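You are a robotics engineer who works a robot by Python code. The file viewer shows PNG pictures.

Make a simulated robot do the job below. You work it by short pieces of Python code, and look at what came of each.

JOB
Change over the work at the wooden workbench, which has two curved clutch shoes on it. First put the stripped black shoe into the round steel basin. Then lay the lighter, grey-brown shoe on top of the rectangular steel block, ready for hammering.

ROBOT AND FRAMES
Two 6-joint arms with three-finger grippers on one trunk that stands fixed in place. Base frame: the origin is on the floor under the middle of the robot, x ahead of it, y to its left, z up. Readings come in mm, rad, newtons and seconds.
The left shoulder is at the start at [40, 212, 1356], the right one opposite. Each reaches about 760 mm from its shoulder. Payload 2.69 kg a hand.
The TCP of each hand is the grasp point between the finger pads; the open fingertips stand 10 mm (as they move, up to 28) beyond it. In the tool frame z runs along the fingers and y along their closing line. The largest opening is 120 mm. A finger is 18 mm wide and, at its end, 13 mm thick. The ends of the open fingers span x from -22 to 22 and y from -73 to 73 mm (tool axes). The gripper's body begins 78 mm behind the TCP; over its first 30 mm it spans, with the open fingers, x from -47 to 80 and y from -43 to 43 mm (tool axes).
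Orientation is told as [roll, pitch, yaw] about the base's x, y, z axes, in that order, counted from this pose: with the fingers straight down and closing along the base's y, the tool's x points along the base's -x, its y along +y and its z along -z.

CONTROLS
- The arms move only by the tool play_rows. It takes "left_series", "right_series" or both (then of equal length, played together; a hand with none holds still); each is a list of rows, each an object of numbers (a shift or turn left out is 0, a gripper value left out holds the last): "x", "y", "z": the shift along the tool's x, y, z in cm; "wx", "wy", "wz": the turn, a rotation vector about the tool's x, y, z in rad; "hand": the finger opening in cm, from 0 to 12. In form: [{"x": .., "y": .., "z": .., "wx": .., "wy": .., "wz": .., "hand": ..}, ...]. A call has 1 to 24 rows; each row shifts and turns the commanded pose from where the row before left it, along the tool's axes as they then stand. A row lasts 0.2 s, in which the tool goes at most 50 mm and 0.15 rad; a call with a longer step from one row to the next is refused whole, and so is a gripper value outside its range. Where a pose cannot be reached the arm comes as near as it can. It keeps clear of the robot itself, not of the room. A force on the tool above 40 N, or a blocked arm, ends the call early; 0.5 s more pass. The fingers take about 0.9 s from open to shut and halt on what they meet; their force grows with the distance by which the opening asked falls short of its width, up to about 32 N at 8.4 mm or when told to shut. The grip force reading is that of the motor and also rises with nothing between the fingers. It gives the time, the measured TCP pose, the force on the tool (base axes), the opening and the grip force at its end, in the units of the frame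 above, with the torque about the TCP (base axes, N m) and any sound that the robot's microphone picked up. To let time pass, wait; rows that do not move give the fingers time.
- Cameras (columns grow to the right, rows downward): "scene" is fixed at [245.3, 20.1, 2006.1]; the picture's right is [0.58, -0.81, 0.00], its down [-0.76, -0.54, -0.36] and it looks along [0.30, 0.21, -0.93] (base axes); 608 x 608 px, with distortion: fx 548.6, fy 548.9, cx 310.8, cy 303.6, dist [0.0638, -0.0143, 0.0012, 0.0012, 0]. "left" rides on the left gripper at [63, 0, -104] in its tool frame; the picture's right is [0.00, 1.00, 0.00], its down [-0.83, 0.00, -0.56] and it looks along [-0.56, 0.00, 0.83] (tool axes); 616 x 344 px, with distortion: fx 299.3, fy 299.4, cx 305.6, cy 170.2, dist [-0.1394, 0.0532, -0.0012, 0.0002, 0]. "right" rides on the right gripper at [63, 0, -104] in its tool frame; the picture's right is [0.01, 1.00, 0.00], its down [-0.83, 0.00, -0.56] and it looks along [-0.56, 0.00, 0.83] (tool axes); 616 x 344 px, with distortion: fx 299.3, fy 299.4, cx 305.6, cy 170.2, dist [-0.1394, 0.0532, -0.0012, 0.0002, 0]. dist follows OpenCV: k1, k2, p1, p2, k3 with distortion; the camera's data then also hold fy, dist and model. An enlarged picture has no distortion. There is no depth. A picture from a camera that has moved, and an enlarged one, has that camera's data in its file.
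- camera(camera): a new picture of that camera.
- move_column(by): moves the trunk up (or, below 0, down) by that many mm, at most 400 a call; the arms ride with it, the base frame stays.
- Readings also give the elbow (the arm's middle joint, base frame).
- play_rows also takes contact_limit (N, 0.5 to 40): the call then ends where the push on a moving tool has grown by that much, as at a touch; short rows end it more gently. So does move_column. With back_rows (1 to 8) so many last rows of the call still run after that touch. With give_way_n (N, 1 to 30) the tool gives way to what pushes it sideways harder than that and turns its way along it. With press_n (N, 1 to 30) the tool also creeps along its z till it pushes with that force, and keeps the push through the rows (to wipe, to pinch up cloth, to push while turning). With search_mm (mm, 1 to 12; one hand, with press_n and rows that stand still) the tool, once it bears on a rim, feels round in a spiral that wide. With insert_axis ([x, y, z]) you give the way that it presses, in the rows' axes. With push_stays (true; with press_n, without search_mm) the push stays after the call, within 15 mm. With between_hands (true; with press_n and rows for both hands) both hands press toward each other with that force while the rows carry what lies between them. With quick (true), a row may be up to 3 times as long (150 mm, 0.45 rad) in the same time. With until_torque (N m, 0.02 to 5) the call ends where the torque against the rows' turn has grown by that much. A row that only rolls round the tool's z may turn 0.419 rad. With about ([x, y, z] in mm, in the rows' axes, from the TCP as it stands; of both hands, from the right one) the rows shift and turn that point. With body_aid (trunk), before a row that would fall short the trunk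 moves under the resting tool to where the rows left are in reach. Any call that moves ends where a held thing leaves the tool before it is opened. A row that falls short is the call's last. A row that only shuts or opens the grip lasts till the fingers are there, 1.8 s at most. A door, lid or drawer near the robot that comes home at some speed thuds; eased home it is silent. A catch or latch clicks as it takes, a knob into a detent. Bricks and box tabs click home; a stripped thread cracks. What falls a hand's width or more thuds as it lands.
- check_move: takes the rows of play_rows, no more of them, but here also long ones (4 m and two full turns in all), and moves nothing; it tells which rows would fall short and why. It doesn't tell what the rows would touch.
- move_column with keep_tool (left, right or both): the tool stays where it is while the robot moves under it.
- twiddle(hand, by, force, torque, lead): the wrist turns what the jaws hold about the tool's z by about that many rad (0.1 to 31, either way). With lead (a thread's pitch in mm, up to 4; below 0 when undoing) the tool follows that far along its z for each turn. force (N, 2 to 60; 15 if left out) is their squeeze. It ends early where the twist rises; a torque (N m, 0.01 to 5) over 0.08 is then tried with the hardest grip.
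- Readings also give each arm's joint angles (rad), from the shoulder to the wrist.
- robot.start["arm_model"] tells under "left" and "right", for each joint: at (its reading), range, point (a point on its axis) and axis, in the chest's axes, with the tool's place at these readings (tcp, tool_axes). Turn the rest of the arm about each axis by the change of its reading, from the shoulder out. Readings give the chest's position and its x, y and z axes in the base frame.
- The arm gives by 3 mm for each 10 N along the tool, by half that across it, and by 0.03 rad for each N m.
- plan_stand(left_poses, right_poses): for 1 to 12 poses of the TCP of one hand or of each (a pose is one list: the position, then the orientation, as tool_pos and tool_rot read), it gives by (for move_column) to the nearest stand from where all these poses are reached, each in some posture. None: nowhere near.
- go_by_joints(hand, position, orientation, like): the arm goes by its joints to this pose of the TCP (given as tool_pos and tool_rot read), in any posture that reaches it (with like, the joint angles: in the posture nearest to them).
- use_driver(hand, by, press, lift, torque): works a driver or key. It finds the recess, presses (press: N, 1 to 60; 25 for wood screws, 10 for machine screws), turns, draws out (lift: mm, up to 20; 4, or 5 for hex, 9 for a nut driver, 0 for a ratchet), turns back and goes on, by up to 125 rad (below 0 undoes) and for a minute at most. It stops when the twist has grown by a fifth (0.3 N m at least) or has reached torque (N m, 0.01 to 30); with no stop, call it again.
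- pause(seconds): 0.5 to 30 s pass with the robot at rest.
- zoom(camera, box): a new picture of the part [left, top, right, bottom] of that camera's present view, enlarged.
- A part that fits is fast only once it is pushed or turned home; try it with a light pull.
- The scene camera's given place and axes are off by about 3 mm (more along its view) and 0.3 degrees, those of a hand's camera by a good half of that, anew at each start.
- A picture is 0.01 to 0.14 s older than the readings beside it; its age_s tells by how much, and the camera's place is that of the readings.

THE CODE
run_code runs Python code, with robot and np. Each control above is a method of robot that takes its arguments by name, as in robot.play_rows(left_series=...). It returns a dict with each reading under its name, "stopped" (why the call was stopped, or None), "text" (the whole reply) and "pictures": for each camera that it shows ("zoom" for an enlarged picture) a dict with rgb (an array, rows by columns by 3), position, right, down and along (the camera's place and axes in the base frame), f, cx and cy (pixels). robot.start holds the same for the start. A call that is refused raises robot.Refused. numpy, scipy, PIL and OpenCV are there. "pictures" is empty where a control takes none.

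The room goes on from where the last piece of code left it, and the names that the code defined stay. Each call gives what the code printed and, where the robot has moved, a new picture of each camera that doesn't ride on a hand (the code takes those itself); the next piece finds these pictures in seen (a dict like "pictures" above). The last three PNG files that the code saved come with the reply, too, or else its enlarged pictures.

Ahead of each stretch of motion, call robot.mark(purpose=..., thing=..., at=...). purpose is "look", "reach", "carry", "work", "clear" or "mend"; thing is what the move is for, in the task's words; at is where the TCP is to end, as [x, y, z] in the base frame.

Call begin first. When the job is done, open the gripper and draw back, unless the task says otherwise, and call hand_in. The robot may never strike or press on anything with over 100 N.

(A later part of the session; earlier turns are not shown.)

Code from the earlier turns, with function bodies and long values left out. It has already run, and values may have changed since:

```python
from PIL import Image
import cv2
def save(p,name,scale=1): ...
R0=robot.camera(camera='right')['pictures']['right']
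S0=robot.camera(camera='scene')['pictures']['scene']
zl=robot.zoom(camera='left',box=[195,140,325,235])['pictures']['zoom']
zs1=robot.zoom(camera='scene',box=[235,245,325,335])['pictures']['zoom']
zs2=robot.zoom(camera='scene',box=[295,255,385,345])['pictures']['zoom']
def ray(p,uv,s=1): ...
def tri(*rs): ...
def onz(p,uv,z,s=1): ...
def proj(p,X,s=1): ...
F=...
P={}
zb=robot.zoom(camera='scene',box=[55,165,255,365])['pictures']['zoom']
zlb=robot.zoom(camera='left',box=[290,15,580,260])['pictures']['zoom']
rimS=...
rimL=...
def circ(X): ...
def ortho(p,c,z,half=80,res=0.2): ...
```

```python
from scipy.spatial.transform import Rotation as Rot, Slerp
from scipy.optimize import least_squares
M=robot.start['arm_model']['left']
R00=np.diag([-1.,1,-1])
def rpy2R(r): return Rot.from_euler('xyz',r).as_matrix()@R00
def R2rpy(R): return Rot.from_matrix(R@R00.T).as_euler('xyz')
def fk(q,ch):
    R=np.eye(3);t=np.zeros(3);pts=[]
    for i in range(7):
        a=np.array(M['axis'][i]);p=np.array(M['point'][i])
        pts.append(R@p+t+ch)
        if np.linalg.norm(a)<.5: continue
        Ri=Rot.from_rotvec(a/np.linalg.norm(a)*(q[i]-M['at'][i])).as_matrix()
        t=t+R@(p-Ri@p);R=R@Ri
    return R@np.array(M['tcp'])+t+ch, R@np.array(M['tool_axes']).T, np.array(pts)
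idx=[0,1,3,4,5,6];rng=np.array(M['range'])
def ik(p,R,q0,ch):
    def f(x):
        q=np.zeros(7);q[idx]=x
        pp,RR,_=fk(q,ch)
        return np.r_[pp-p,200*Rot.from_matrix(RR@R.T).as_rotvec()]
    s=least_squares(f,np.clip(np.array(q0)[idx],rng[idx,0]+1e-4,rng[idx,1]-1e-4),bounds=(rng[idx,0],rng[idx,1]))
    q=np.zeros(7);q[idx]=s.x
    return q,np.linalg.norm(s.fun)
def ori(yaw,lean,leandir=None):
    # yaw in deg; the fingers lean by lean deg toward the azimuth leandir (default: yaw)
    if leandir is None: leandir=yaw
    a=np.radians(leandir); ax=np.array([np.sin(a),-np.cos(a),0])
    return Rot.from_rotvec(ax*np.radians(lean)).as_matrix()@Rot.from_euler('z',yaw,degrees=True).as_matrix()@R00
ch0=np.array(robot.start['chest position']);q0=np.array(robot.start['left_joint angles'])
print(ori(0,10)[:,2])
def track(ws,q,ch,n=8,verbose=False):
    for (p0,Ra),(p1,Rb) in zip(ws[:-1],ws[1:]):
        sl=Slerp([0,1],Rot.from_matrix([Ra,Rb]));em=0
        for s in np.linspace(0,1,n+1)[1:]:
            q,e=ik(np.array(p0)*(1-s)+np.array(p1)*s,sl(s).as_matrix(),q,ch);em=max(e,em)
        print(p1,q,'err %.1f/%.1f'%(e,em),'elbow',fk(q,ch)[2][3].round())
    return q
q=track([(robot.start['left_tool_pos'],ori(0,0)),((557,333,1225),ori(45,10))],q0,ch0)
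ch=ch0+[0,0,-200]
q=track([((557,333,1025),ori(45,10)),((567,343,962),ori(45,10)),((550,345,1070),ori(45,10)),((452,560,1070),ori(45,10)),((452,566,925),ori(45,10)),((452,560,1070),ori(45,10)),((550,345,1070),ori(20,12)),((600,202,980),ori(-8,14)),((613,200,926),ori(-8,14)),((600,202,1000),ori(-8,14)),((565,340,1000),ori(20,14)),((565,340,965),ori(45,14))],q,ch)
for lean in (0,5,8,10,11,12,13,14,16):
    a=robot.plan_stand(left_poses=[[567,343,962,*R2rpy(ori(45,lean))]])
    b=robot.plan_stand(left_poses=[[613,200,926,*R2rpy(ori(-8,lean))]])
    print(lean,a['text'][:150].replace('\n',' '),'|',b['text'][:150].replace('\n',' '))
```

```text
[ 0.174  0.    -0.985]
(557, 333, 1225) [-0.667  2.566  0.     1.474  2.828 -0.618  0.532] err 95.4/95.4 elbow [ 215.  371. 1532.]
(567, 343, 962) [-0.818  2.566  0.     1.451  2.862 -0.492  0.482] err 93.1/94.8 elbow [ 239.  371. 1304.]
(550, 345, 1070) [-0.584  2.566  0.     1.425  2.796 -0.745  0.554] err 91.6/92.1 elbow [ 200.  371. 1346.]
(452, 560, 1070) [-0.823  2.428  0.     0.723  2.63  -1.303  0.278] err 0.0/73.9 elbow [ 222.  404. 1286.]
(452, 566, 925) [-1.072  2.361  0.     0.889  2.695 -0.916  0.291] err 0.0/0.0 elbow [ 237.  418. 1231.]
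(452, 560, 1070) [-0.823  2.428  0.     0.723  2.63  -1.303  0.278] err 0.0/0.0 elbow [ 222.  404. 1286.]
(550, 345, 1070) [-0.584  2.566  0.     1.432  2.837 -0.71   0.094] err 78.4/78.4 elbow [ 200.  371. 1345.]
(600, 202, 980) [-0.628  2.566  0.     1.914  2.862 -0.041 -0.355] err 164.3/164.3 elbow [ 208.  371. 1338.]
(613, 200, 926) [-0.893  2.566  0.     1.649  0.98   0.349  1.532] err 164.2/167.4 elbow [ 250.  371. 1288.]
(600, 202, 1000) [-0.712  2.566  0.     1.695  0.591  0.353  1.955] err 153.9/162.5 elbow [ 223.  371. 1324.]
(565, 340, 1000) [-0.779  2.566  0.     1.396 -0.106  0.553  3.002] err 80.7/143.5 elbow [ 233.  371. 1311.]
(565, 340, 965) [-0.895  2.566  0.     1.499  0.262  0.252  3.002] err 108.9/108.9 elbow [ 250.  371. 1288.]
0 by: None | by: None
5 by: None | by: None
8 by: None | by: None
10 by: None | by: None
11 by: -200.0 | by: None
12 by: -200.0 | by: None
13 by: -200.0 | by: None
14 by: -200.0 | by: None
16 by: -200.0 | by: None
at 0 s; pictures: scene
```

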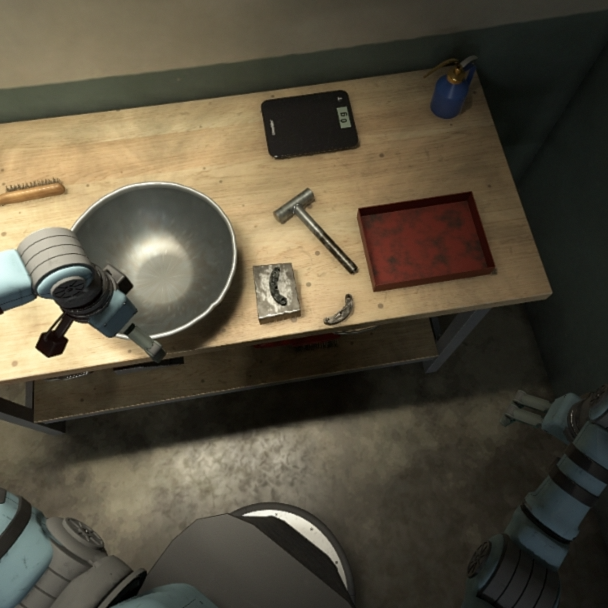

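```python
rs=np.random.RandomState(0)
def allik(p,R,ch,n=25):
    out=[]
    for i in range(n):
        q,e=ik(np.array(p,float),R,rs.uniform(rng[:,0],rng[:,1]),ch)
        if e<.5 and not any(np.abs(q-o).max()<.05 for o in out): out.append(q)
    return out
qe=np.array([1.3,.2,0,.6,0,-1.7,0])
keys={'black':((567,343,962),45),'basin':((454,568,925),45),'overbasin':((454,568,1060),45),'rim':((520,420,1060),45),'grey':((613,200,926),-8),'greyup':((600,230,990),-8),'block':((565,340,965),10)}
for dz in (-120,-150,-180,-200,-220):
    ch=ch0+[0,0,dz];print('dz',dz)
    for k,(p,yaw) in keys.items():
        ok=[]
        for lean in range(0,31,2):
            q,e=ik(np.array(p,float),ori(yaw,lean),qe,ch)
            if e<.3: ok.append((lean,q))
        print('  ',k,[o[0] for o in ok], ok[0][1] if ok else None)
```

```text
dz -120
   black [4, 6, 8, 10, 12, 14, 16, 18, 20, 22, 24, 26, 28, 30] [ 1.269  0.233  0.     0.429  0.032 -1.647  0.568]
   basin [6, 8, 10, 12, 14, 16, 18, 20, 22, 24, 26, 28, 30] [ 1.067  0.715  0.     0.471  0.306 -1.54   0.159]
   overbasin [4, 6, 8, 10, 12, 14, 16, 18, 20, 22, 24, 26, 28, 30] [ 1.43   0.722  0.     0.421  0.091 -1.816  0.096]
   rim [0, 30] [ 1.364  0.425  0.     0.612  0.093 -1.993  0.406]
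   grey [12, 14, 16, 18, 20, 22, 24, 26, 28, 30] [ 1.3   -0.01   0.     0.21   0.025 -1.302 -0.134]
   greyup [8, 10, 12, 14, 16, 18, 20, 22, 24, 26, 28, 30] [ 1.299  0.043  0.     0.488  0.037 -1.651 -0.175]
   block [2, 4, 6, 8, 10, 12, 14, 16, 18, 20, 22, 24, 26, 28, 30] [ 1.327  0.242  0.     0.316  0.06  -1.616 -0.056]
dz -150
   black [4, 6, 8, 10, 12, 14, 16, 18, 20, 22, 24, 26, 28, 30] [ 1.296  0.235  0.     0.495  0.027 -1.739  0.566]
   basin [4, 6, 8, 10, 12, 14, 16, 18, 20, 22, 24, 26, 28, 30] [ 1.213  0.715  0.     0.352  0.224 -1.576  0.12 ]
   overbasin [4, 6, 8, 10, 12, 14, 16, 18, 20, 22, 24, 26, 28, 30] [ 1.63   0.705  0.     0.21  -0.044 -1.755  0.07 ]
   rim [] None
   grey [12, 14, 16, 18, 20, 22, 24, 26, 28, 30] [ 1.239 -0.01   0.     0.468  0.024 -1.5   -0.129]
   greyup [8, 10, 12, 14, 16, 18, 20, 22, 24, 26, 28, 30] [ 1.348  0.044  0.     0.507  0.035 -1.718 -0.174]
   block [2, 4, 6, 8, 10, 12, 14, 16, 18, 20, 22, 24, 26, 28, 30] [ 1.34   0.245  0.     0.413  0.059 -1.725 -0.053]
dz -180
   black [4, 6, 8, 10, 12, 14, 16, 18, 20, 22, 24, 26, 28, 30] [ 1.348  0.236  0.     0.508  0.015 -1.803  0.561]
   basin [4, 6, 8, 10, 12, 14, 16, 18, 20, 22, 24, 26, 28, 30] [ 1.225  0.726  0.     0.453  0.222 -1.687  0.131]
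   overbasin [6, 8, 10, 24, 26, 28, 30] [ 1.594  0.706  0.     0.395 -0.025 -1.88   0.071]
   rim [0] [ 1.595  0.408  0.     0.391 -0.01  -1.985  0.373]
   grey [10, 12, 14, 16, 18, 20, 22, 24, 26, 28, 30] [ 1.415 -0.012  0.     0.21   0.021 -1.452 -0.128]
   greyup [8, 10, 12, 14, 16, 18, 20, 22, 24, 26, 28, 30] [ 1.416  0.043  0.     0.48   0.033 -1.76  -0.174]
   block [2, 4, 6, 8, 10, 12, 14, 16, 18, 20, 22, 24, 26, 28, 30] [ 1.393  0.245  0.     0.424  0.047 -1.788 -0.056]
dz -200
   black [4, 6, 8, 10, 12, 14, 16, 18, 20, 22, 24, 26, 28, 30] [ 1.395  0.235  0.     0.492  0.004 -1.832  0.556]
   basin [4, 6, 8, 10, 12, 14, 16, 18, 20, 22, 24, 26, 28, 30] [ 1.26   0.73   0.     0.476  0.202 -1.738  0.128]
   overbasin [8, 10, 28, 30] [ 1.581  0.706  0.     0.502 -0.019 -1.942  0.071]
   rim [] None
   grey [10, 12, 14, 16, 18, 20, 22, 24, 26, 28, 30] [ 1.408 -0.012  0.     0.309  0.02  -1.544 -0.126]
   greyup [8, 10, 12, 14, 16, 18, 20, 22, 24, 26, 28, 30] [ 1.476  0.043  0.     0.43   0.03  -1.77  -0.174]
   block [2, 4, 6, 8, 10, 12, 14, 16, 18, 20, 22, 24, 26, 28, 30] [ 1.445  0.244  0.     0.396  0.034 -1.81  -0.059]
dz -220
   black [4, 6, 8, 10, 12, 14, 16, 18, 20, 22, 24, 26, 28, 30] [ 1.451  0.234  0.     0.452 -0.009 -1.848  0.551]
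   basin [4, 6, 8, 10, 12, 14, 16, 18, 20, 22, 24, 26, 28, 30] [ 1.309  0.73   0.     0.477  0.171 -1.778  0.12 ]
   overbasin [8, 10] [ 1.741  0.685  0.     0.31  -0.127 -1.871  0.054]
   rim [2] [ 1.765  0.391  0.     0.21  -0.093 -1.927  0.366]
   grey [10, 12, 14, 16, 18, 20, 22, 24, 26, 28, 30] [ 1.443 -0.012  0.     0.316  0.021 -1.586 -0.125]
   greyup [8, 10, 12, 14, 16, 18, 20, 22, 24, 26, 28, 30] [ 1.561  0.043  0.     0.324  0.026 -1.749 -0.176]
   block [2, 4, 6, 8, 10, 12, 14, 16, 18, 20, 22, 24, 26, 28, 30] [ 1.518  0.242  0.     0.321  0.016 -1.806 -0.063]
at 0 s; pictures: none, as the robot has not moved
```

```python
for tgt,lean in (((562,338,1130),6),((560,336,1150),6)):
    qt,e=ik(np.array(tgt,float),ori(45,lean),qe,ch0);print(tgt,qt,e)
    for s in np.linspace(0,1,11):
        p,R,pts=fk(q0*(1-s)+qt*s,ch0)
        a=np.array(robot.start['left_tool_pos']);d=np.array(tgt)-a;u=np.clip((p-a)@d/(d@d),0,1)
        print('%.1f'%s,p.round(),R[:,2],'elbow',pts[3].round(),'wrist',pts[5].round(),'dev %.0f'%np.linalg.norm(p-a-u*d))
print('bench corner',onz(S0,(1103,586),895,2),onz(R0,(692,527),895,2))
zf=robot.zoom(camera='left',box=[80,80,540,270])['pictures']['zoom'];save(zf,'zf.png',2)
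zf1=robot.zoom(camera='left',box=[90,115,230,240])['pictures']['zoom'];save(zf1,'zf1.png',2)
zf2=robot.zoom(camera='left',box=[400,90,560,260])['pictures']['zoom'];save(zf2,'zf2.png',2)
```

```text
(562, 338, 1130) [ 1.219  0.227  0.     0.737  0.022 -1.877  0.583] 5.257602092749977e-13
0.0 [ 293.  387. 1255.] [ 0.002 -0.001 -1.   ] elbow [  66.  456. 1518.] wrist [ 293.  387. 1476.] dev 0
0.1 [ 333.  439. 1266.] [ 0.202  0.02  -0.979] elbow [  53.  483. 1470.] wrist [ 288.  434. 1482.] dev 62
0.2 [ 363.  489. 1269.] [ 0.35   0.052 -0.935] elbow [  53.  499. 1418.] wrist [ 286.  478. 1475.] dev 118
0.3 [ 387.  533. 1259.] [ 0.441  0.086 -0.893] elbow [  66.  505. 1367.] wrist [ 290.  514. 1456.] dev 163
0.4 [ 409.  564. 1235.] [ 0.478  0.109 -0.871] elbow [  91.  500. 1321.] wrist [ 303.  540. 1427.] dev 195
0.5 [ 433.  574. 1202.] [ 0.472  0.111 -0.875] elbow [ 127.  484. 1283.] wrist [ 329.  550. 1395.] dev 209
0.6 [ 462.  562. 1166.] [ 0.431  0.09  -0.898] elbow [ 168.  458. 1257.] wrist [ 367.  542. 1364.] dev 204
0.7 [ 493.  527. 1135.] [ 0.362  0.056 -0.93 ] elbow [ 213.  423. 1244.] wrist [ 413.  515. 1340.] dev 178
0.8 [ 523.  474. 1117.] [ 0.272  0.026 -0.962] elbow [ 256.  380. 1245.] wrist [ 463.  468. 1329.] dev 132
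0.9 [ 547.  408. 1115.] [ 0.171  0.025 -0.985] elbow [ 292.  331. 1259.] wrist [ 510.  403. 1332.] dev 71
1.0 [ 562.  338. 1130.] [ 0.074  0.074 -0.995] elbow [ 319.  278. 1283.] wrist [ 546.  322. 1349.] dev 0
(560, 336, 1150) [ 1.245  0.225  0.     0.769  0.016 -1.934  0.581] 3.4027192443496655e-13
0.0 [ 293.  387. 1255.] [ 0.002 -0.001 -1.   ] elbow [  66.  456. 1518.] wrist [ 293.  387. 1476.] dev 0
0.1 [ 332.  438. 1266.] [ 0.198  0.022 -0.98 ] elbow [  53.  483. 1470.] wrist [ 288.  433. 1482.] dev 61
0.2 [ 361.  488. 1269.] [ 0.344  0.055 -0.937] elbow [  53.  499. 1418.] wrist [ 285.  476. 1476.] dev 116
0.3 [ 384.  531. 1260.] [ 0.433  0.088 -0.897] elbow [  66.  505. 1367.] wrist [ 289.  512. 1458.] dev 161
0.4 [ 407.  561. 1237.] [ 0.471  0.11  -0.876] elbow [  92.  500. 1321.] wrist [ 303.  537. 1430.] dev 192
0.5 [ 431.  570. 1206.] [ 0.465  0.11  -0.879] elbow [ 128.  484. 1284.] wrist [ 329.  546. 1400.] dev 206
0.6 [ 460.  558. 1173.] [ 0.425  0.088 -0.901] elbow [ 170.  458. 1258.] wrist [ 367.  538. 1371.] dev 201
0.7 [ 492.  523. 1145.] [ 0.358  0.053 -0.932] elbow [ 215.  423. 1247.] wrist [ 413.  511. 1351.] dev 176
0.8 [ 522.  470. 1130.] [ 0.269  0.024 -0.963] elbow [ 258.  380. 1249.] wrist [ 462.  465. 1343.] dev 131
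0.9 [ 546.  405. 1132.] [ 0.169  0.025 -0.985] elbow [ 294.  331. 1264.] wrist [ 509.  400. 1349.] dev 71
1.0 [ 560.  336. 1150.] [ 0.074  0.074 -0.995] elbow [ 321.  277. 1290.] wrist [ 544.  320. 1369.] dev 0
bench corner [ 920.475 -136.802  895.   ] [ 922.023 -136.593  895.   ]
at 0 s; pictures: zf.png, zf1.png, zf2.png
```

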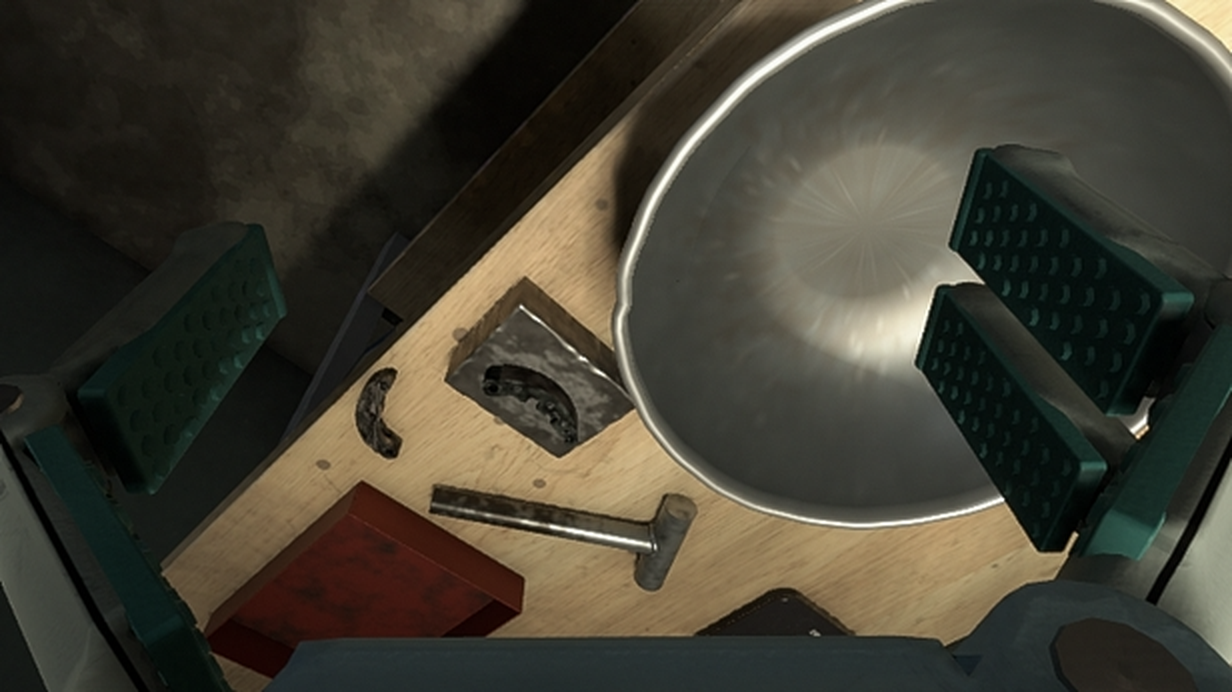

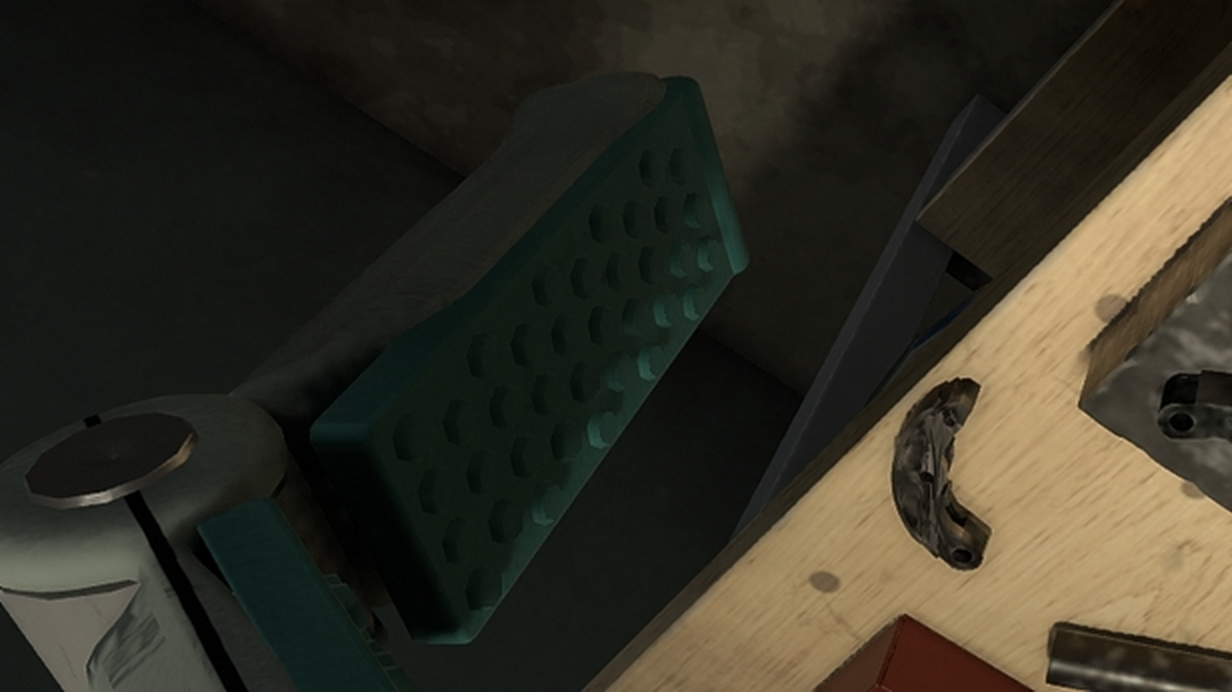

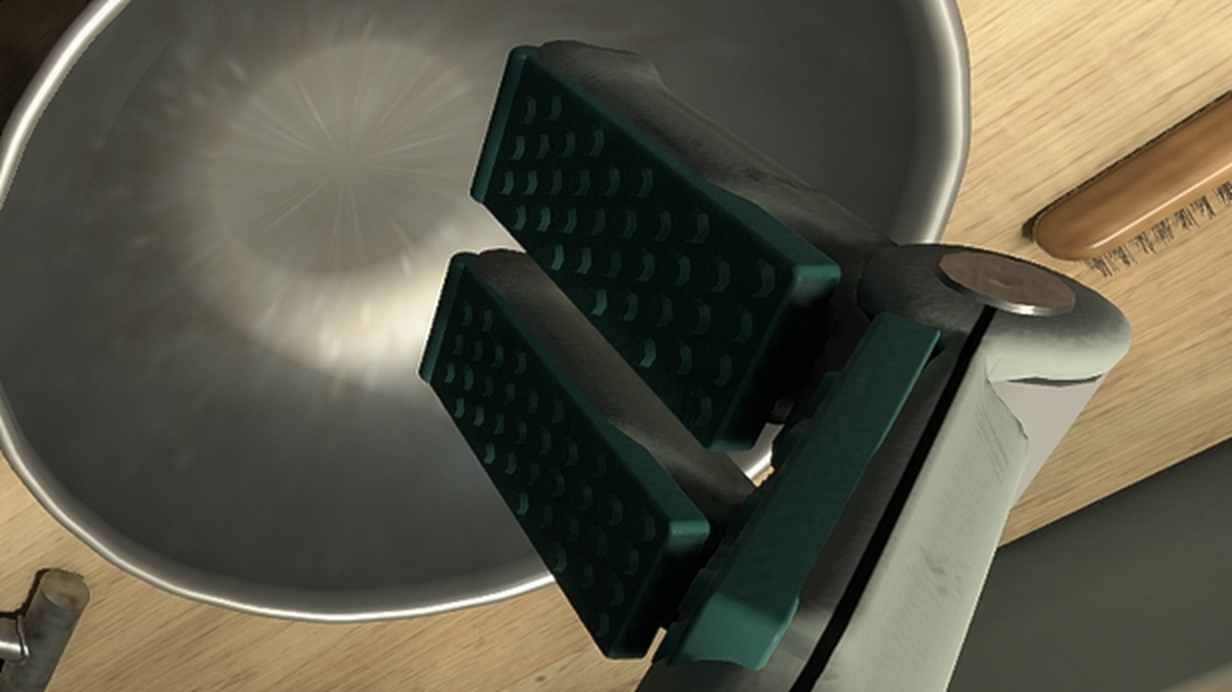

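```python
def toolray(p,uv,s,st):
    o,d=ray(p,uv,s);R=rpy2R(st['left_tool_rot']);t=np.array(st['left_tool_pos'])
    return R.T@(o-t),R.T@d
def ony(p,uv,s,st,y):
    o,d=toolray(p,uv,s,st);return o+d*(y-o[1])/d[1]
st=robot.start
for uv in [(695,80),(748,266),(372,430),(470,640)]: print(ony(zf1,uv,2,st,-60))
for uv in [(512,48),(471,195),(452,256),(419,375),(795,272),(713,447)]: print(ony(zf2,uv,2,st,60))
for tgt,lean in (((562,338,1160),6),((560,345,1160),6),((555,350,1160),6),((560,355,1160),6),((560,360,1150),6),((562,350,1170),6),((560,345,1175),6)):
    qt,e=ik(np.array(tgt,float),ori(46,lean),qe,ch0);dv=[];zs=[]
    for s in np.linspace(0,1,41):
        p,R,pts=fk(q0*(1-s)+qt*s,ch0)
        a=np.array(robot.start['left_tool_pos']);d=np.array(tgt)-a;u=np.clip((p-a)@d/(d@d),0,1)
        dv.append(np.linalg.norm(p-a-u*d));zs.append(p[2])
    print(tgt,qt,round(e,2),round(max(dv)),round(min(zs)))
```

```text
[  8.142 -60.     12.663]
[ -9.91  -60.     12.477]
[  8.855 -60.    -34.551]
[ -7.675 -60.    -34.833]
[20.788 60.    12.886]
[ 3.18 60.   12.77]
[-5.258 60.    13.179]
[-23.     60.     13.047]
[ 21.502  60.    -35.008]
[  5.414  60.    -35.244]
(562, 338, 1160) [ 1.283  0.226  0.     0.727  0.006 -1.93   0.591] 0.0 211 1136
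(560, 345, 1160) [ 1.28   0.241  0.     0.733  0.013 -1.933  0.58 ] 0.0 209 1137
(555, 350, 1160) [ 1.255  0.255  0.     0.785  0.025 -1.961  0.574] 0.0 203 1139
(560, 355, 1160) [ 1.294  0.259  0.     0.698  0.016 -1.912  0.562] 0.0 212 1138
(560, 360, 1150) [ 1.28   0.269  0.     0.683  0.023 -1.884  0.556] 0.0 212 1131
(562, 350, 1170) [ 1.324  0.247  0.     0.677  0.004 -1.92   0.567] 0.0 215 1144
(560, 345, 1175) [ 1.315  0.24   0.     0.72   0.004 -1.954  0.575] 0.0 211 1148
at 0 s; pictures: none, as the robot has not moved
```

```python
tgt=(551,336,1140);lean=6
qt,e=ik(np.array(tgt,float),ori(46,lean),qe,ch0);dv=[];zs=[]
for s in np.linspace(0,1,41):
    p,R,pts=fk(q0*(1-s)+qt*s,ch0)
    a=np.array(robot.start['left_tool_pos']);d=np.array(tgt)-a;u=np.clip((p-a)@d/(d@d),0,1)
    dv.append(np.linalg.norm(p-a-u*d));zs.append(p[2])
print(tgt,qt,round(e,2),round(max(dv)),round(min(zs)))
if e<.1:
    robot.mark(purpose='reach',thing='stripped black shoe',at=[566,342,963])
    try:
        st=robot.go_by_joints(hand='left',position=list(map(float,tgt)),orientation=R2rpy(ori(46,lean)).tolist(),like=qt.tolist())
        print(st['text'])
        L1=robot.camera(camera='left')['pictures']['left'];save(L1,'L1.png',2)
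    except robot.Refused as ex: print('refused',ex)
```

```text
(551, 336, 1140) [ 1.175  0.233  0.     0.878  0.034 -1.976  0.606] 0.0 196 1123
t: 3.1
left_tool_pos: [551.5, 336.6, 1139.5]
left_tool_rot: [-0.002, -0.101, 0.806]
left_contact_force: [-0.3, 0.4, 0.1]
left_torque: [-0.02, -0.01, 0.01]
left_grip_width: 119.7
left_gripper_force: 0.0
left_joint angles: [1.18, 0.232, 0.0, 0.866, 0.035, -1.969, 0.607]
left_elbow: [313.8, 277.9, 1271.5]
right_tool_pos: [553.0, -211.2, 1136.4]
right_tool_rot: [-0.001, 0.001, 0.002]
right_contact_force: [0.1, -0.4, -1.1]
right_torque: [-0.03, 0.02, 0.0]
right_grip_width: 119.9
right_gripper_force: 0.1
right_joint angles: [1.22, 0.0, 0.0, 0.787, -0.002, -2.009, 0.0]
right_elbow: [324.5, -212.8, 1283.1]
trunk travel left (down, up): [-483.0, 15.0]
chest position: [1.4, -0.1, 1355.2]
chest axes: [[1.0, 0.0, -0.0003], [0.0, 1.0, -0.0002], [0.0003, 0.0002, 1.0]]
at 3 s; pictures: scene, L1.png
```

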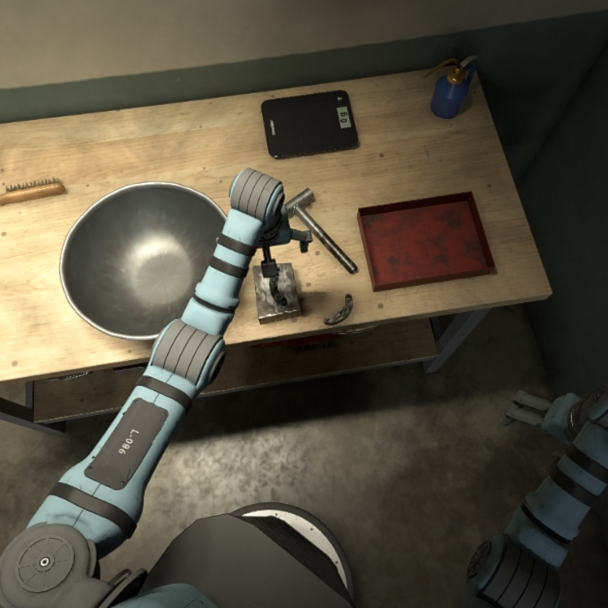

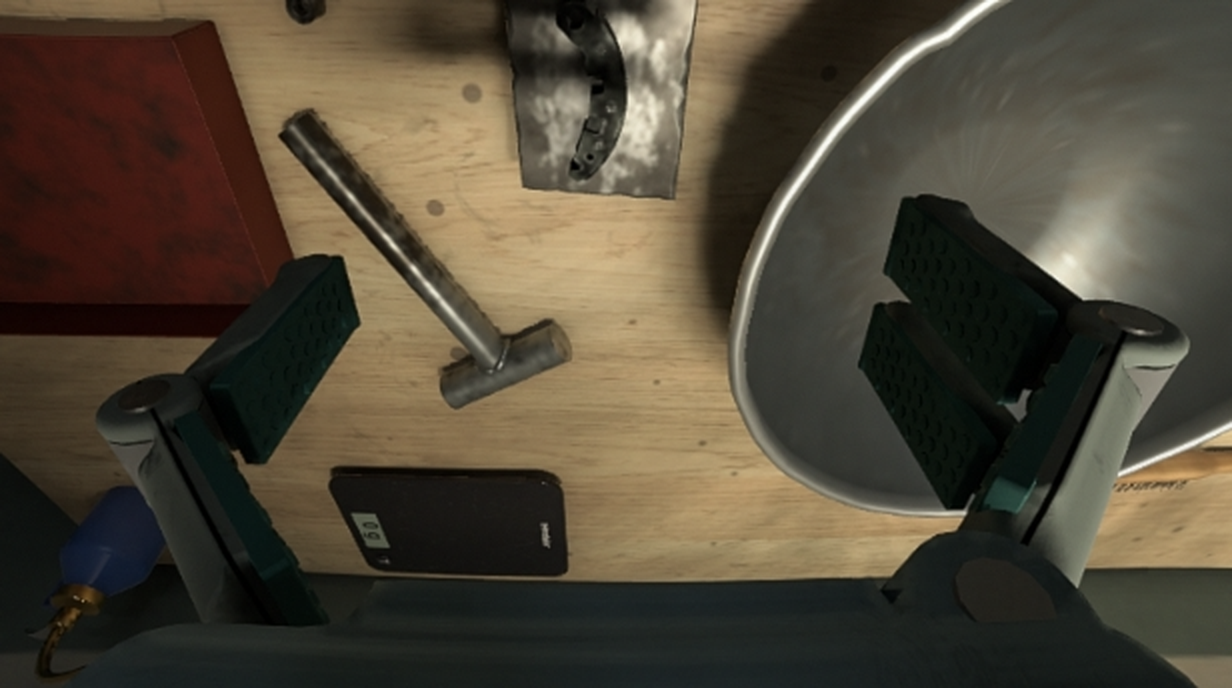

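```python
st1=st
z1=robot.zoom(camera='left',box=[190,0,390,112])['pictures']['zoom'];save(z1,'z1.png',2)
z1b=robot.zoom(camera='left',box=[350,0,616,150])['pictures']['zoom'];save(z1b,'z1b.png',2)
zb2=robot.zoom(camera='scene',box=[110,215,210,315])['pictures']['zoom']; save(zb2,'zb2.png',2)
print('dent',tri(ray(L1,(945,37),2),ray(zlb,(364,413),2)))
rim1=[(985,5),(880,78),(820,148),(770,225),(742,310),(738,380),(765,445),(830,490),(920,510),(1180,452)]
for z in (995,1000,1005,1010,1015):
    print(z,circ(np.array([onz(L1,q,z,2) for q in rim1])),circ(np.array([onz(zlb,q,z,2) for q in rimL])))
```

```text
dent (array([ 445.218,  395.737, 1014.024]), array([1.233, 1.233]))
995 (array([447.049, 586.12 ]), np.float64(183.51755336830624), np.float64(1.8793466161398786)) (array([458.888, 572.664]), np.float64(176.76465966723575), np.float64(1.0459249805681181))
1000 (array([448.154, 579.85 ]), np.float64(179.7180181018844), np.float64(1.8404367483108868)) (array([455.734, 570.118]), np.float64(174.33923898025344), np.float64(1.0315736498797496))
1005 (array([449.258, 573.581]), np.float64(175.9184828354599), np.float64(1.8015268804819031)) (array([452.58 , 567.572]), np.float64(171.91381829327298), np.float64(1.017222319191374))
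1010 (array([450.363, 567.311]), np.float64(172.11894756903644), np.float64(1.7626170126529277)) (array([449.425, 565.026]), np.float64(169.48839760629062), np.float64(1.002870988502998))
1015 (array([451.468, 561.041]), np.float64(168.3194123026142), np.float64(1.7237071448239376)) (array([446.271, 562.479]), np.float64(167.06297691930803), np.float64(0.9885196578146236))
at 3 s; pictures: z1.png, z1b.png, zb2.png
```

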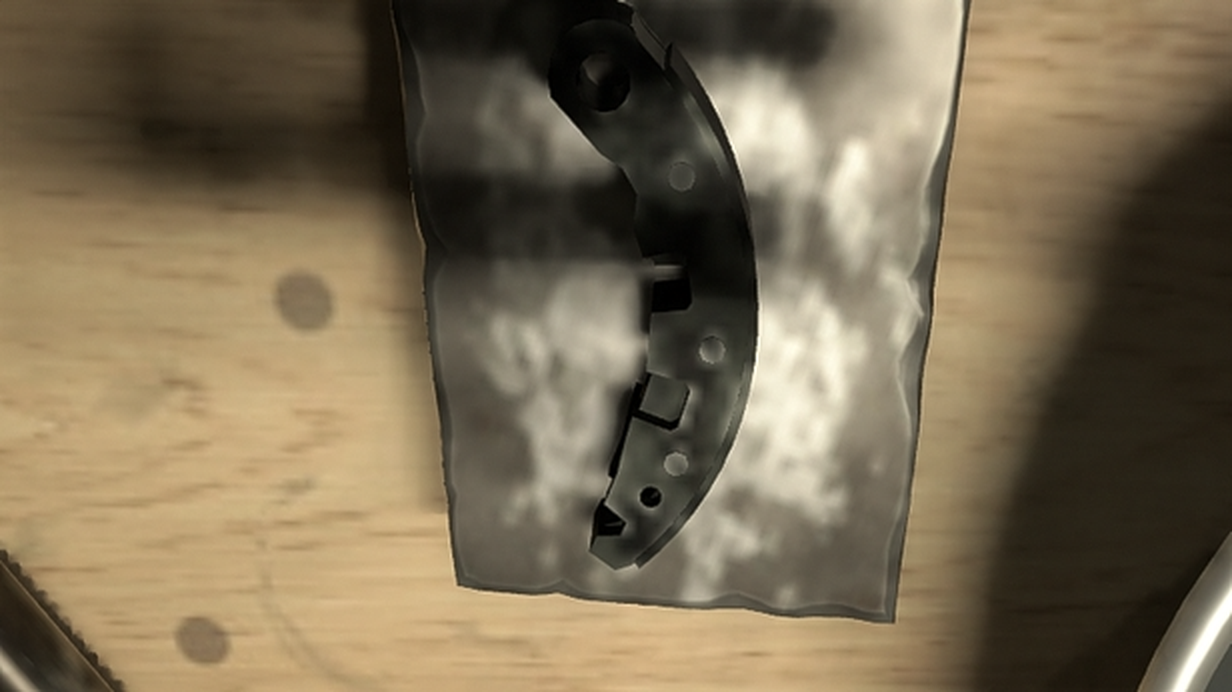

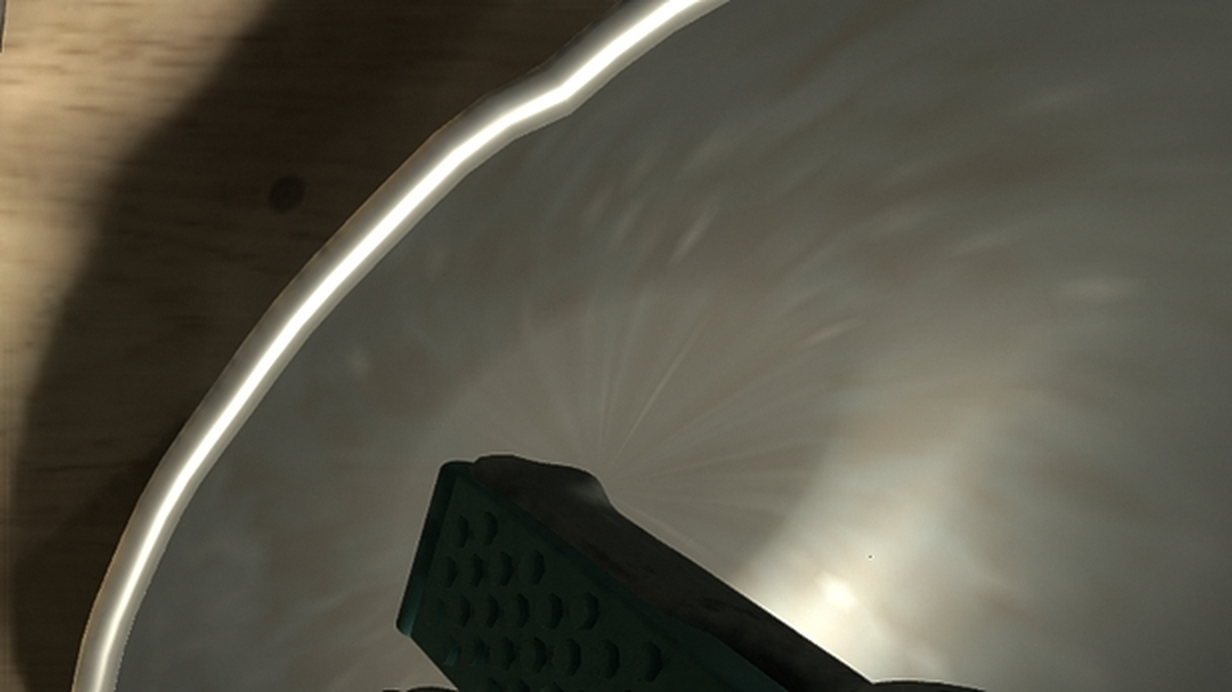

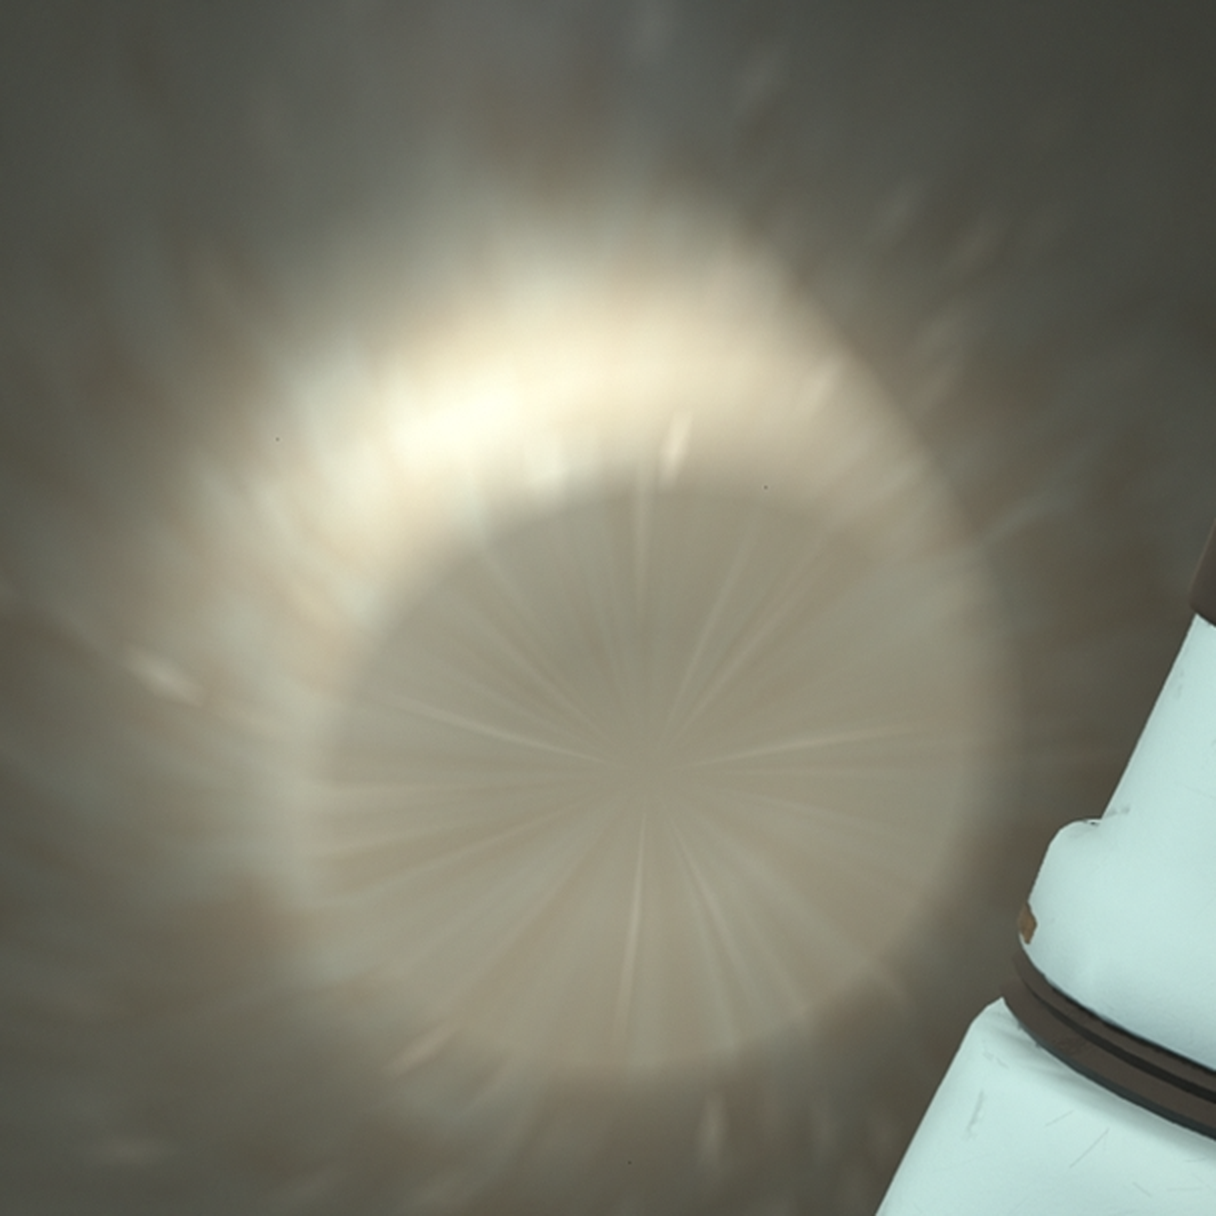

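```python
G={'br1':(681,176),'br2':(712,349),'bsh':(650,496),'bt3':(458,585),'spot1':(202,640),'bh':(603,82)}
for k,uv in G.items():
    print(k,*tri(ray(z1,uv,2),ray(zl,F[k][0],2)), P[k])
print('basin c',tri(ray(z1b,(598,495),2),ray(zf2,(345,170),2)),tri(ray(z1b,(598,495),2),ray(zf2,(345,170),2),ray(zb2,(648,772),2)))
def rows_from(poses,p0,R0_,hands=None):
    rows=[];p=np.array(p0,float);R=R0_
    for i,(pn,Rn) in enumerate(poses):
        d=R.T@(np.array(pn)-p)/10;w=Rot.from_matrix(R.T@Rn).as_rotvec()
        r=dict(x=d[0],y=d[1],z=d[2],wx=w[0],wy=w[1],wz=w[2]);r={k:float(v) for k,v in r.items()}
        if hands is not None and hands[i] is not None: r['hand']=float(hands[i])
        rows.append(r);p=np.array(pn,float);R=Rn
    return rows
from scipy.interpolate import PchipInterpolator
def path(ws,n,ease=True):
    ps=np.array([w[0] for w in ws],float);Rs=Rot.from_matrix([w[1] for w in ws])
    seg=np.maximum(np.linalg.norm(np.diff(ps,axis=0),axis=1),[200*(Rs[i].inv()*Rs[i+1]).magnitude() for i in range(len(ws)-1)])
    s=np.r_[0,np.cumsum(seg)];s/=s[-1]
    v=np.ones(n)
    if ease and n>3: v[0]=v[-1]=.45;v[1]=v[-2]=.85
    u=np.clip(np.cumsum(v)/v.sum(),0,1)
    f=PchipInterpolator(s,ps);sl=Slerp(s,Rs)
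    return [(f(a),sl(a).as_matrix()) for a in u]
def cur(st): return np.array(st['left_tool_pos'],float),rpy2R(st['left_tool_rot'])
def sim(poses,q,ch):
    for p,R in poses:
        q,e=ik(p,R,q+np.array([0,0,0,.05,0,0,0]),ch);pts=fk(q,ch)[2]
        print(p.round(),q.round(2),'e%.1f'%e,'elb',pts[3].round(),'r_basin %.0f'%np.hypot(p[0]-451,p[1]-566))
ch=np.array(st['chest position'])+[0,0,-90]
Rb=ori(46,6)
print('to basin')
sim(path([((566,342,962),Rb),((563,345,1020),Rb),((552,385,1065),Rb),((505,480,1065),Rb),((455,552,1010),Rb),((448,562,945),Rb)],14),qe,ch)
sim([(np.array((448,562,925.)),Rb),(np.array((566,342,961.)),Rb)],qe,ch)
```

```text
br1 [549.209 325.627 953.263] [1.111 1.111] [551.934 326.173 952.055]
br2 [563.68  347.406 953.7  ] [1.052 1.052] [566.955 348.104 951.656]
bsh [588.469 357.75  953.66 ] [0.968 0.968] [592.066 358.691 951.378]
bt3 [633.099 349.722 934.129] [1.063 1.063] [637.298 350.512 931.242]
spot1 [700.557 327.702 894.809] [1.144 1.144] [704.13  328.741 893.095]
bh [548.574 308.503 952.752] [1.17 1.17] [551.241 308.95  951.816]
basin c (array([453.202, 565.152, 900.778]), array([1.138, 1.138])) (array([454.306, 565.948, 900.82 ]), array([0.665, 2.294, 2.456]))
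to basin
[566. 342. 977.] [ 1.17  0.23  0.    0.58  0.03 -1.67  0.6 ] e0.0 elb [ 315.  278. 1179.] r_basin 252
[ 564.  344. 1004.] [ 1.19  0.23  0.    0.66  0.03 -1.77  0.6 ] e0.0 elb [ 316.  279. 1184.] r_basin 250
[ 561.  349. 1033.] [ 1.22  0.25  0.    0.71  0.03 -1.85  0.58] e0.0 elb [ 318.  284. 1193.] r_basin 243
[ 556.  372. 1060.] [ 1.27  0.3   0.    0.7   0.04 -1.89  0.54] e0.0 elb [ 317.  297. 1209.] r_basin 220
[ 547.  397. 1065.] [ 1.27  0.35  0.    0.7   0.06 -1.9   0.49] e0.0 elb [ 313.  312. 1212.] r_basin 194
[ 534.  426. 1065.] [ 1.25  0.42  0.    0.73  0.09 -1.91  0.45] e0.0 elb [ 305.  330. 1208.] r_basin 163
[ 519.  456. 1065.] [ 1.23  0.49  0.    0.76  0.13 -1.93  0.4 ] e0.0 elb [ 294.  349. 1205.] r_basin 129
[ 503.  483. 1065.] [ 1.21  0.55  0.    0.77  0.17 -1.93  0.35] e0.0 elb [ 284.  366. 1203.] r_basin 98
[ 486.  509. 1056.] [ 1.17  0.62  0.    0.79  0.22 -1.91  0.32] e0.0 elb [ 271.  383. 1197.] r_basin 67
[ 468.  534. 1037.] [ 1.1   0.69  0.    0.8   0.29 -1.87  0.29] e0.0 elb [ 255.  398. 1187.] r_basin 37
[ 456.  550. 1014.] [ 1.04  0.73  0.    0.78  0.34 -1.81  0.27] e0.0 elb [ 243.  407. 1178.] r_basin 17
[451. 558. 989.] [ 0.99  0.74  0.    0.74  0.37 -1.74  0.25] e0.0 elb [ 238.  409. 1170.] r_basin 8
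[448. 561. 961.] [ 0.96  0.73  0.    0.67  0.38 -1.65  0.24] e0.0 elb [ 235.  408. 1163.] r_basin 5
[448. 562. 945.] [ 0.95  0.72  0.    0.62  0.37 -1.59  0.23] e0.0 elb [ 236.  406. 1161.] r_basin 5
[448. 562. 925.] [ 0.96  0.71  0.    0.53  0.36 -1.51  0.21] e0.0 elb [ 239.  402. 1160.] r_basin 5
[566. 342. 961.] [ 1.16  0.22  0.    0.53  0.03 -1.61  0.6 ] e0.0 elb [ 315.  277. 1177.] r_basin 252
at 3 s; pictures: none, as the robot has not moved
```

```python
def show(st):
    print('t',st['t'],'stopped',st['stopped'],'pos',st['left_tool_pos'],'rot',st['left_tool_rot'],'F',st['left_contact_force'],'T',st['left_torque'],'w',st['left_grip_width'],'gf',st['left_gripper_force'],'q',st['left_joint angles'],'chest',st['chest position'])
    for l in st['text'].split('\n'):
        if not l.startswith(('left_','right_','t:','chest','trunk')): print('  >',l)
robot.mark(purpose='reach',thing='stripped black shoe',at=[564,342,964])
st=robot.move_column(by=-90);show(st)
p,R=cur(st)
ps=path([((p),R),((561,339,994),Rb)],6)
st=robot.play_rows(left_series=rows_from(ps,p,R,[4.5]*6));show(st)
st2=st
L2=robot.camera(camera='left')['pictures']['left'];save(L2,'L2.png',2)
z2=robot.zoom(camera='left',box=[190,15,420,215])['pictures']['zoom'];save(z2,'z2.png',2)
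```

```text
t 4.7 stopped None pos [551.8, 336.9, 1049.8] rot [-0.004, -0.101, 0.806] F [0.8, -0.8, -0.9] T [-0.05, -0.02, 0.02] w 119.7 gf 0.1 q [1.18, 0.234, 0.0, 0.866, 0.038, -1.969, 0.607] chest [0.4, -0.1, 1266.3]
t 6.2 stopped None pos [558.9, 339.2, 993.8] rot [0.005, -0.109, 0.796] F [0.0, -0.3, 0.1] T [-0.03, 0.02, 0.0] w 44.4 gf 0.1 q [1.131, 0.223, 0.0, 0.726, 0.03, -1.78, 0.604] chest [0.6, 0.0, 1266.4]
  > left joints allow a turn about the tool's z of: [3.491, -2.269]
at 6 s; pictures: scene, L2.png, z2.png
```

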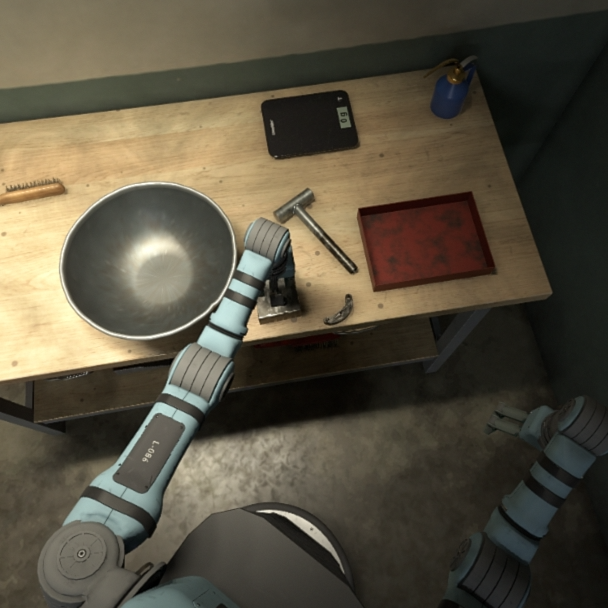

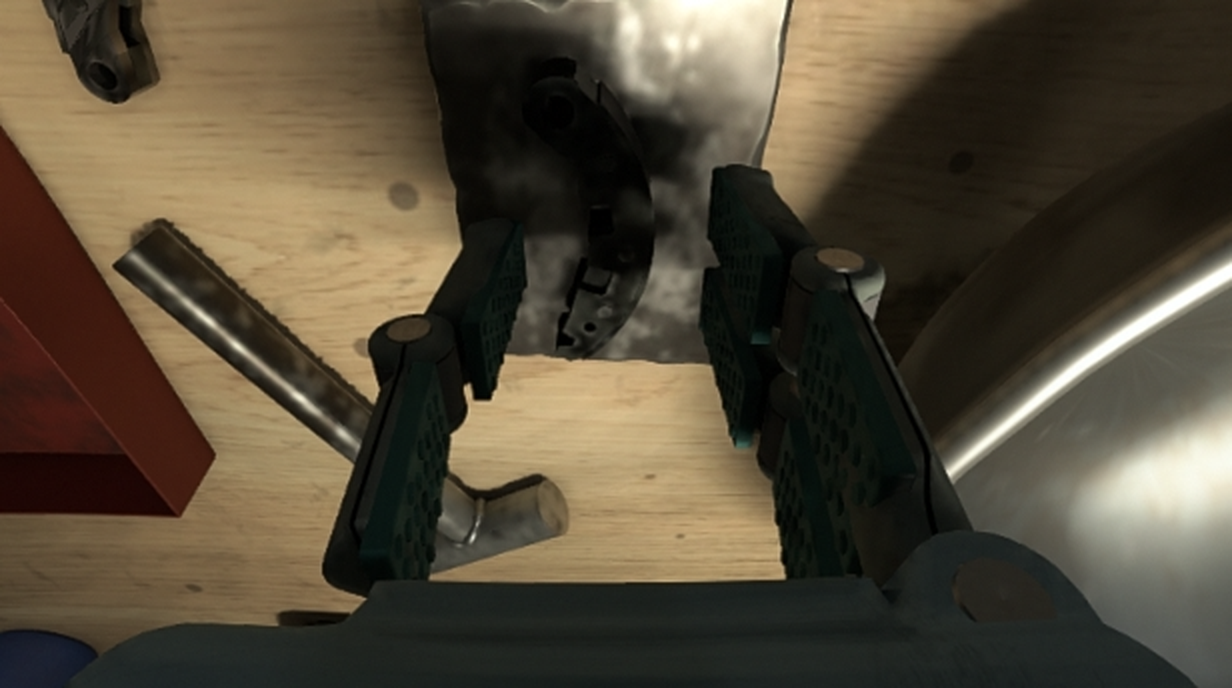

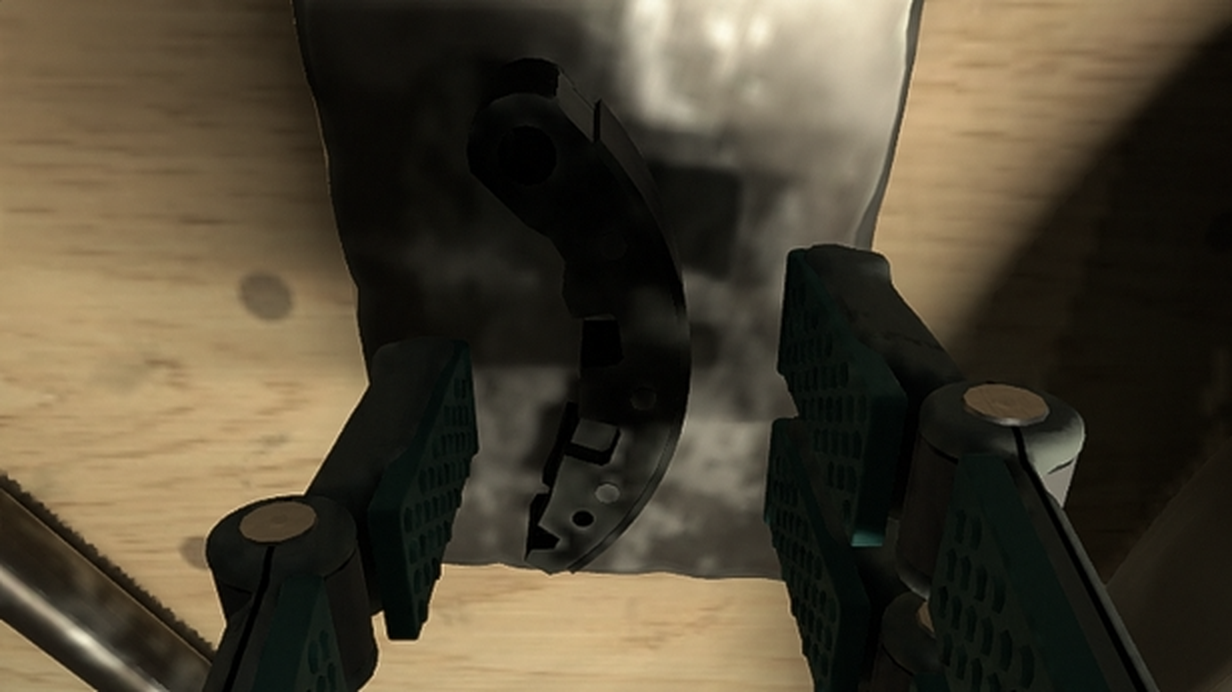

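```python
def onaxis(p,uv,s,st,ax,val):
    o,d=toolray(p,uv,s,st);return o+d*(val-o[ax])/d[ax]
for a,pa,b,x in [((695,80),zf1,(466,342),9),((748,266),zf1,(479,446),-9),((512,48),zf2,(789,251),22),((471,195),zf2,(778,368),4),((452,256),zf2,(773,421),-4),((419,375),zf2,(764,518),-22)]:
    A=onaxis(pa,a,2,robot.start,2,10)
    print(A,onaxis(z2,b,2,st2,0,A[0]),'| fixed x',onaxis(pa,a,2,robot.start,0,x),onaxis(z2,b,2,st2,0,x))
H={'br2':(643,398),'bsh':(583,518),'bh':(527,154)}
for k,uv in H.items():
    print(k,*tri(ray(z2,uv,2),ray(zl,F[k][0],2)),*tri(ray(z2,uv,2),ray(z1,G[k],2)),*tri(ray(z2,uv,2),ray(z1,G[k],2),ray(zl,F[k][0],2)))
print('spot',tri(ray(z2,(266,295),2),ray(z1,(303,300),2)))
print('grey hole',tri(ray(L2,(102,74),2),ray(zl,F['gh'][0],2)))
def bright(p,g=.55):
    q=dict(p);q['rgb']=(255*(p['rgb']/255.)**g).astype(np.uint8);return q
def drawf(im,c,pos,R,w,half=80,res=.2,zt=22):
    for x0,x1,y0,y1 in ((-9,9,-w/2-13,-w/2),(4,22,w/2,w/2+13),(-22,-4,w/2,w/2+13)):
        X=np.array([pos+R@np.array([x,y,zt]) for x,y in ((x0,y0),(x1,y0),(x1,y1),(x0,y1))])
        cv2.polylines(im,[np.c_[(c[1]+half-X[:,1])/res,(c[0]+half-X[:,0])/res].astype(np.int32)],True,(0,255,0),1)
    return im
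g=np.array([562.5,340,965])
Image.fromarray(np.hstack([drawf(ortho(bright(p),(565,340),953.3),(565,340),g,Rb,20) for p in (z2,z1)])).save('o1.png')
```

```text
[  9.404 -58.637  10.   ] [  9.404 -21.194  27.249] | fixed x [  9.    -59.074  10.853] [  9.    -21.354  28.237]
[ -8.349 -58.73   10.   ] [ -8.349 -21.114  29.753] | fixed x [ -9.    -59.26   11.033] [ -9.    -21.307  30.97 ]
[21.841 58.504 10.   ] [21.841 22.87  27.741] | fixed x [22.    58.277  9.563] [22.    22.781 27.233]
[ 4.61  58.562 10.   ] [ 4.61  23.027 28.786] | fixed x [ 4.    59.176 11.182] [ 4.    23.269 30.169]
[-3.394 58.356 10.   ] [-3.394 22.852 27.867] | fixed x [-4.    58.891 11.034] [-4.    23.061 29.067]
[-20.747  58.422  10.   ] [-20.747  22.965  28.55 ] | fixed x [-22.     59.3    11.695] [-22.     23.309  30.526]
br2 [560.93  347.265 957.201] [0.785 0.785] [563.432 348.682 954.396] [0.808 0.808] [562.603 347.689 955.555] [0.939 1.198 1.36 ]
bsh [584.738 357.416 957.586] [0.41 0.41] [588.503 359.437 953.133] [0.977 0.977] [587.061 357.974 955.501] [1.074 1.341 1.145]
bh [546.013 309.156 956.585] [1.315 1.315] [548.667 310.303 952.3  ] [0.861 0.861] [547.689 309.238 954.51 ] [1.359 1.1   1.735]
spot (array([629.466, 301.659, 889.631]), array([1.018, 1.018]))
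grey hole (array([654.222, 205.69 , 902.731]), array([1.487, 1.487]))
at 6 s; pictures: o1.png
```

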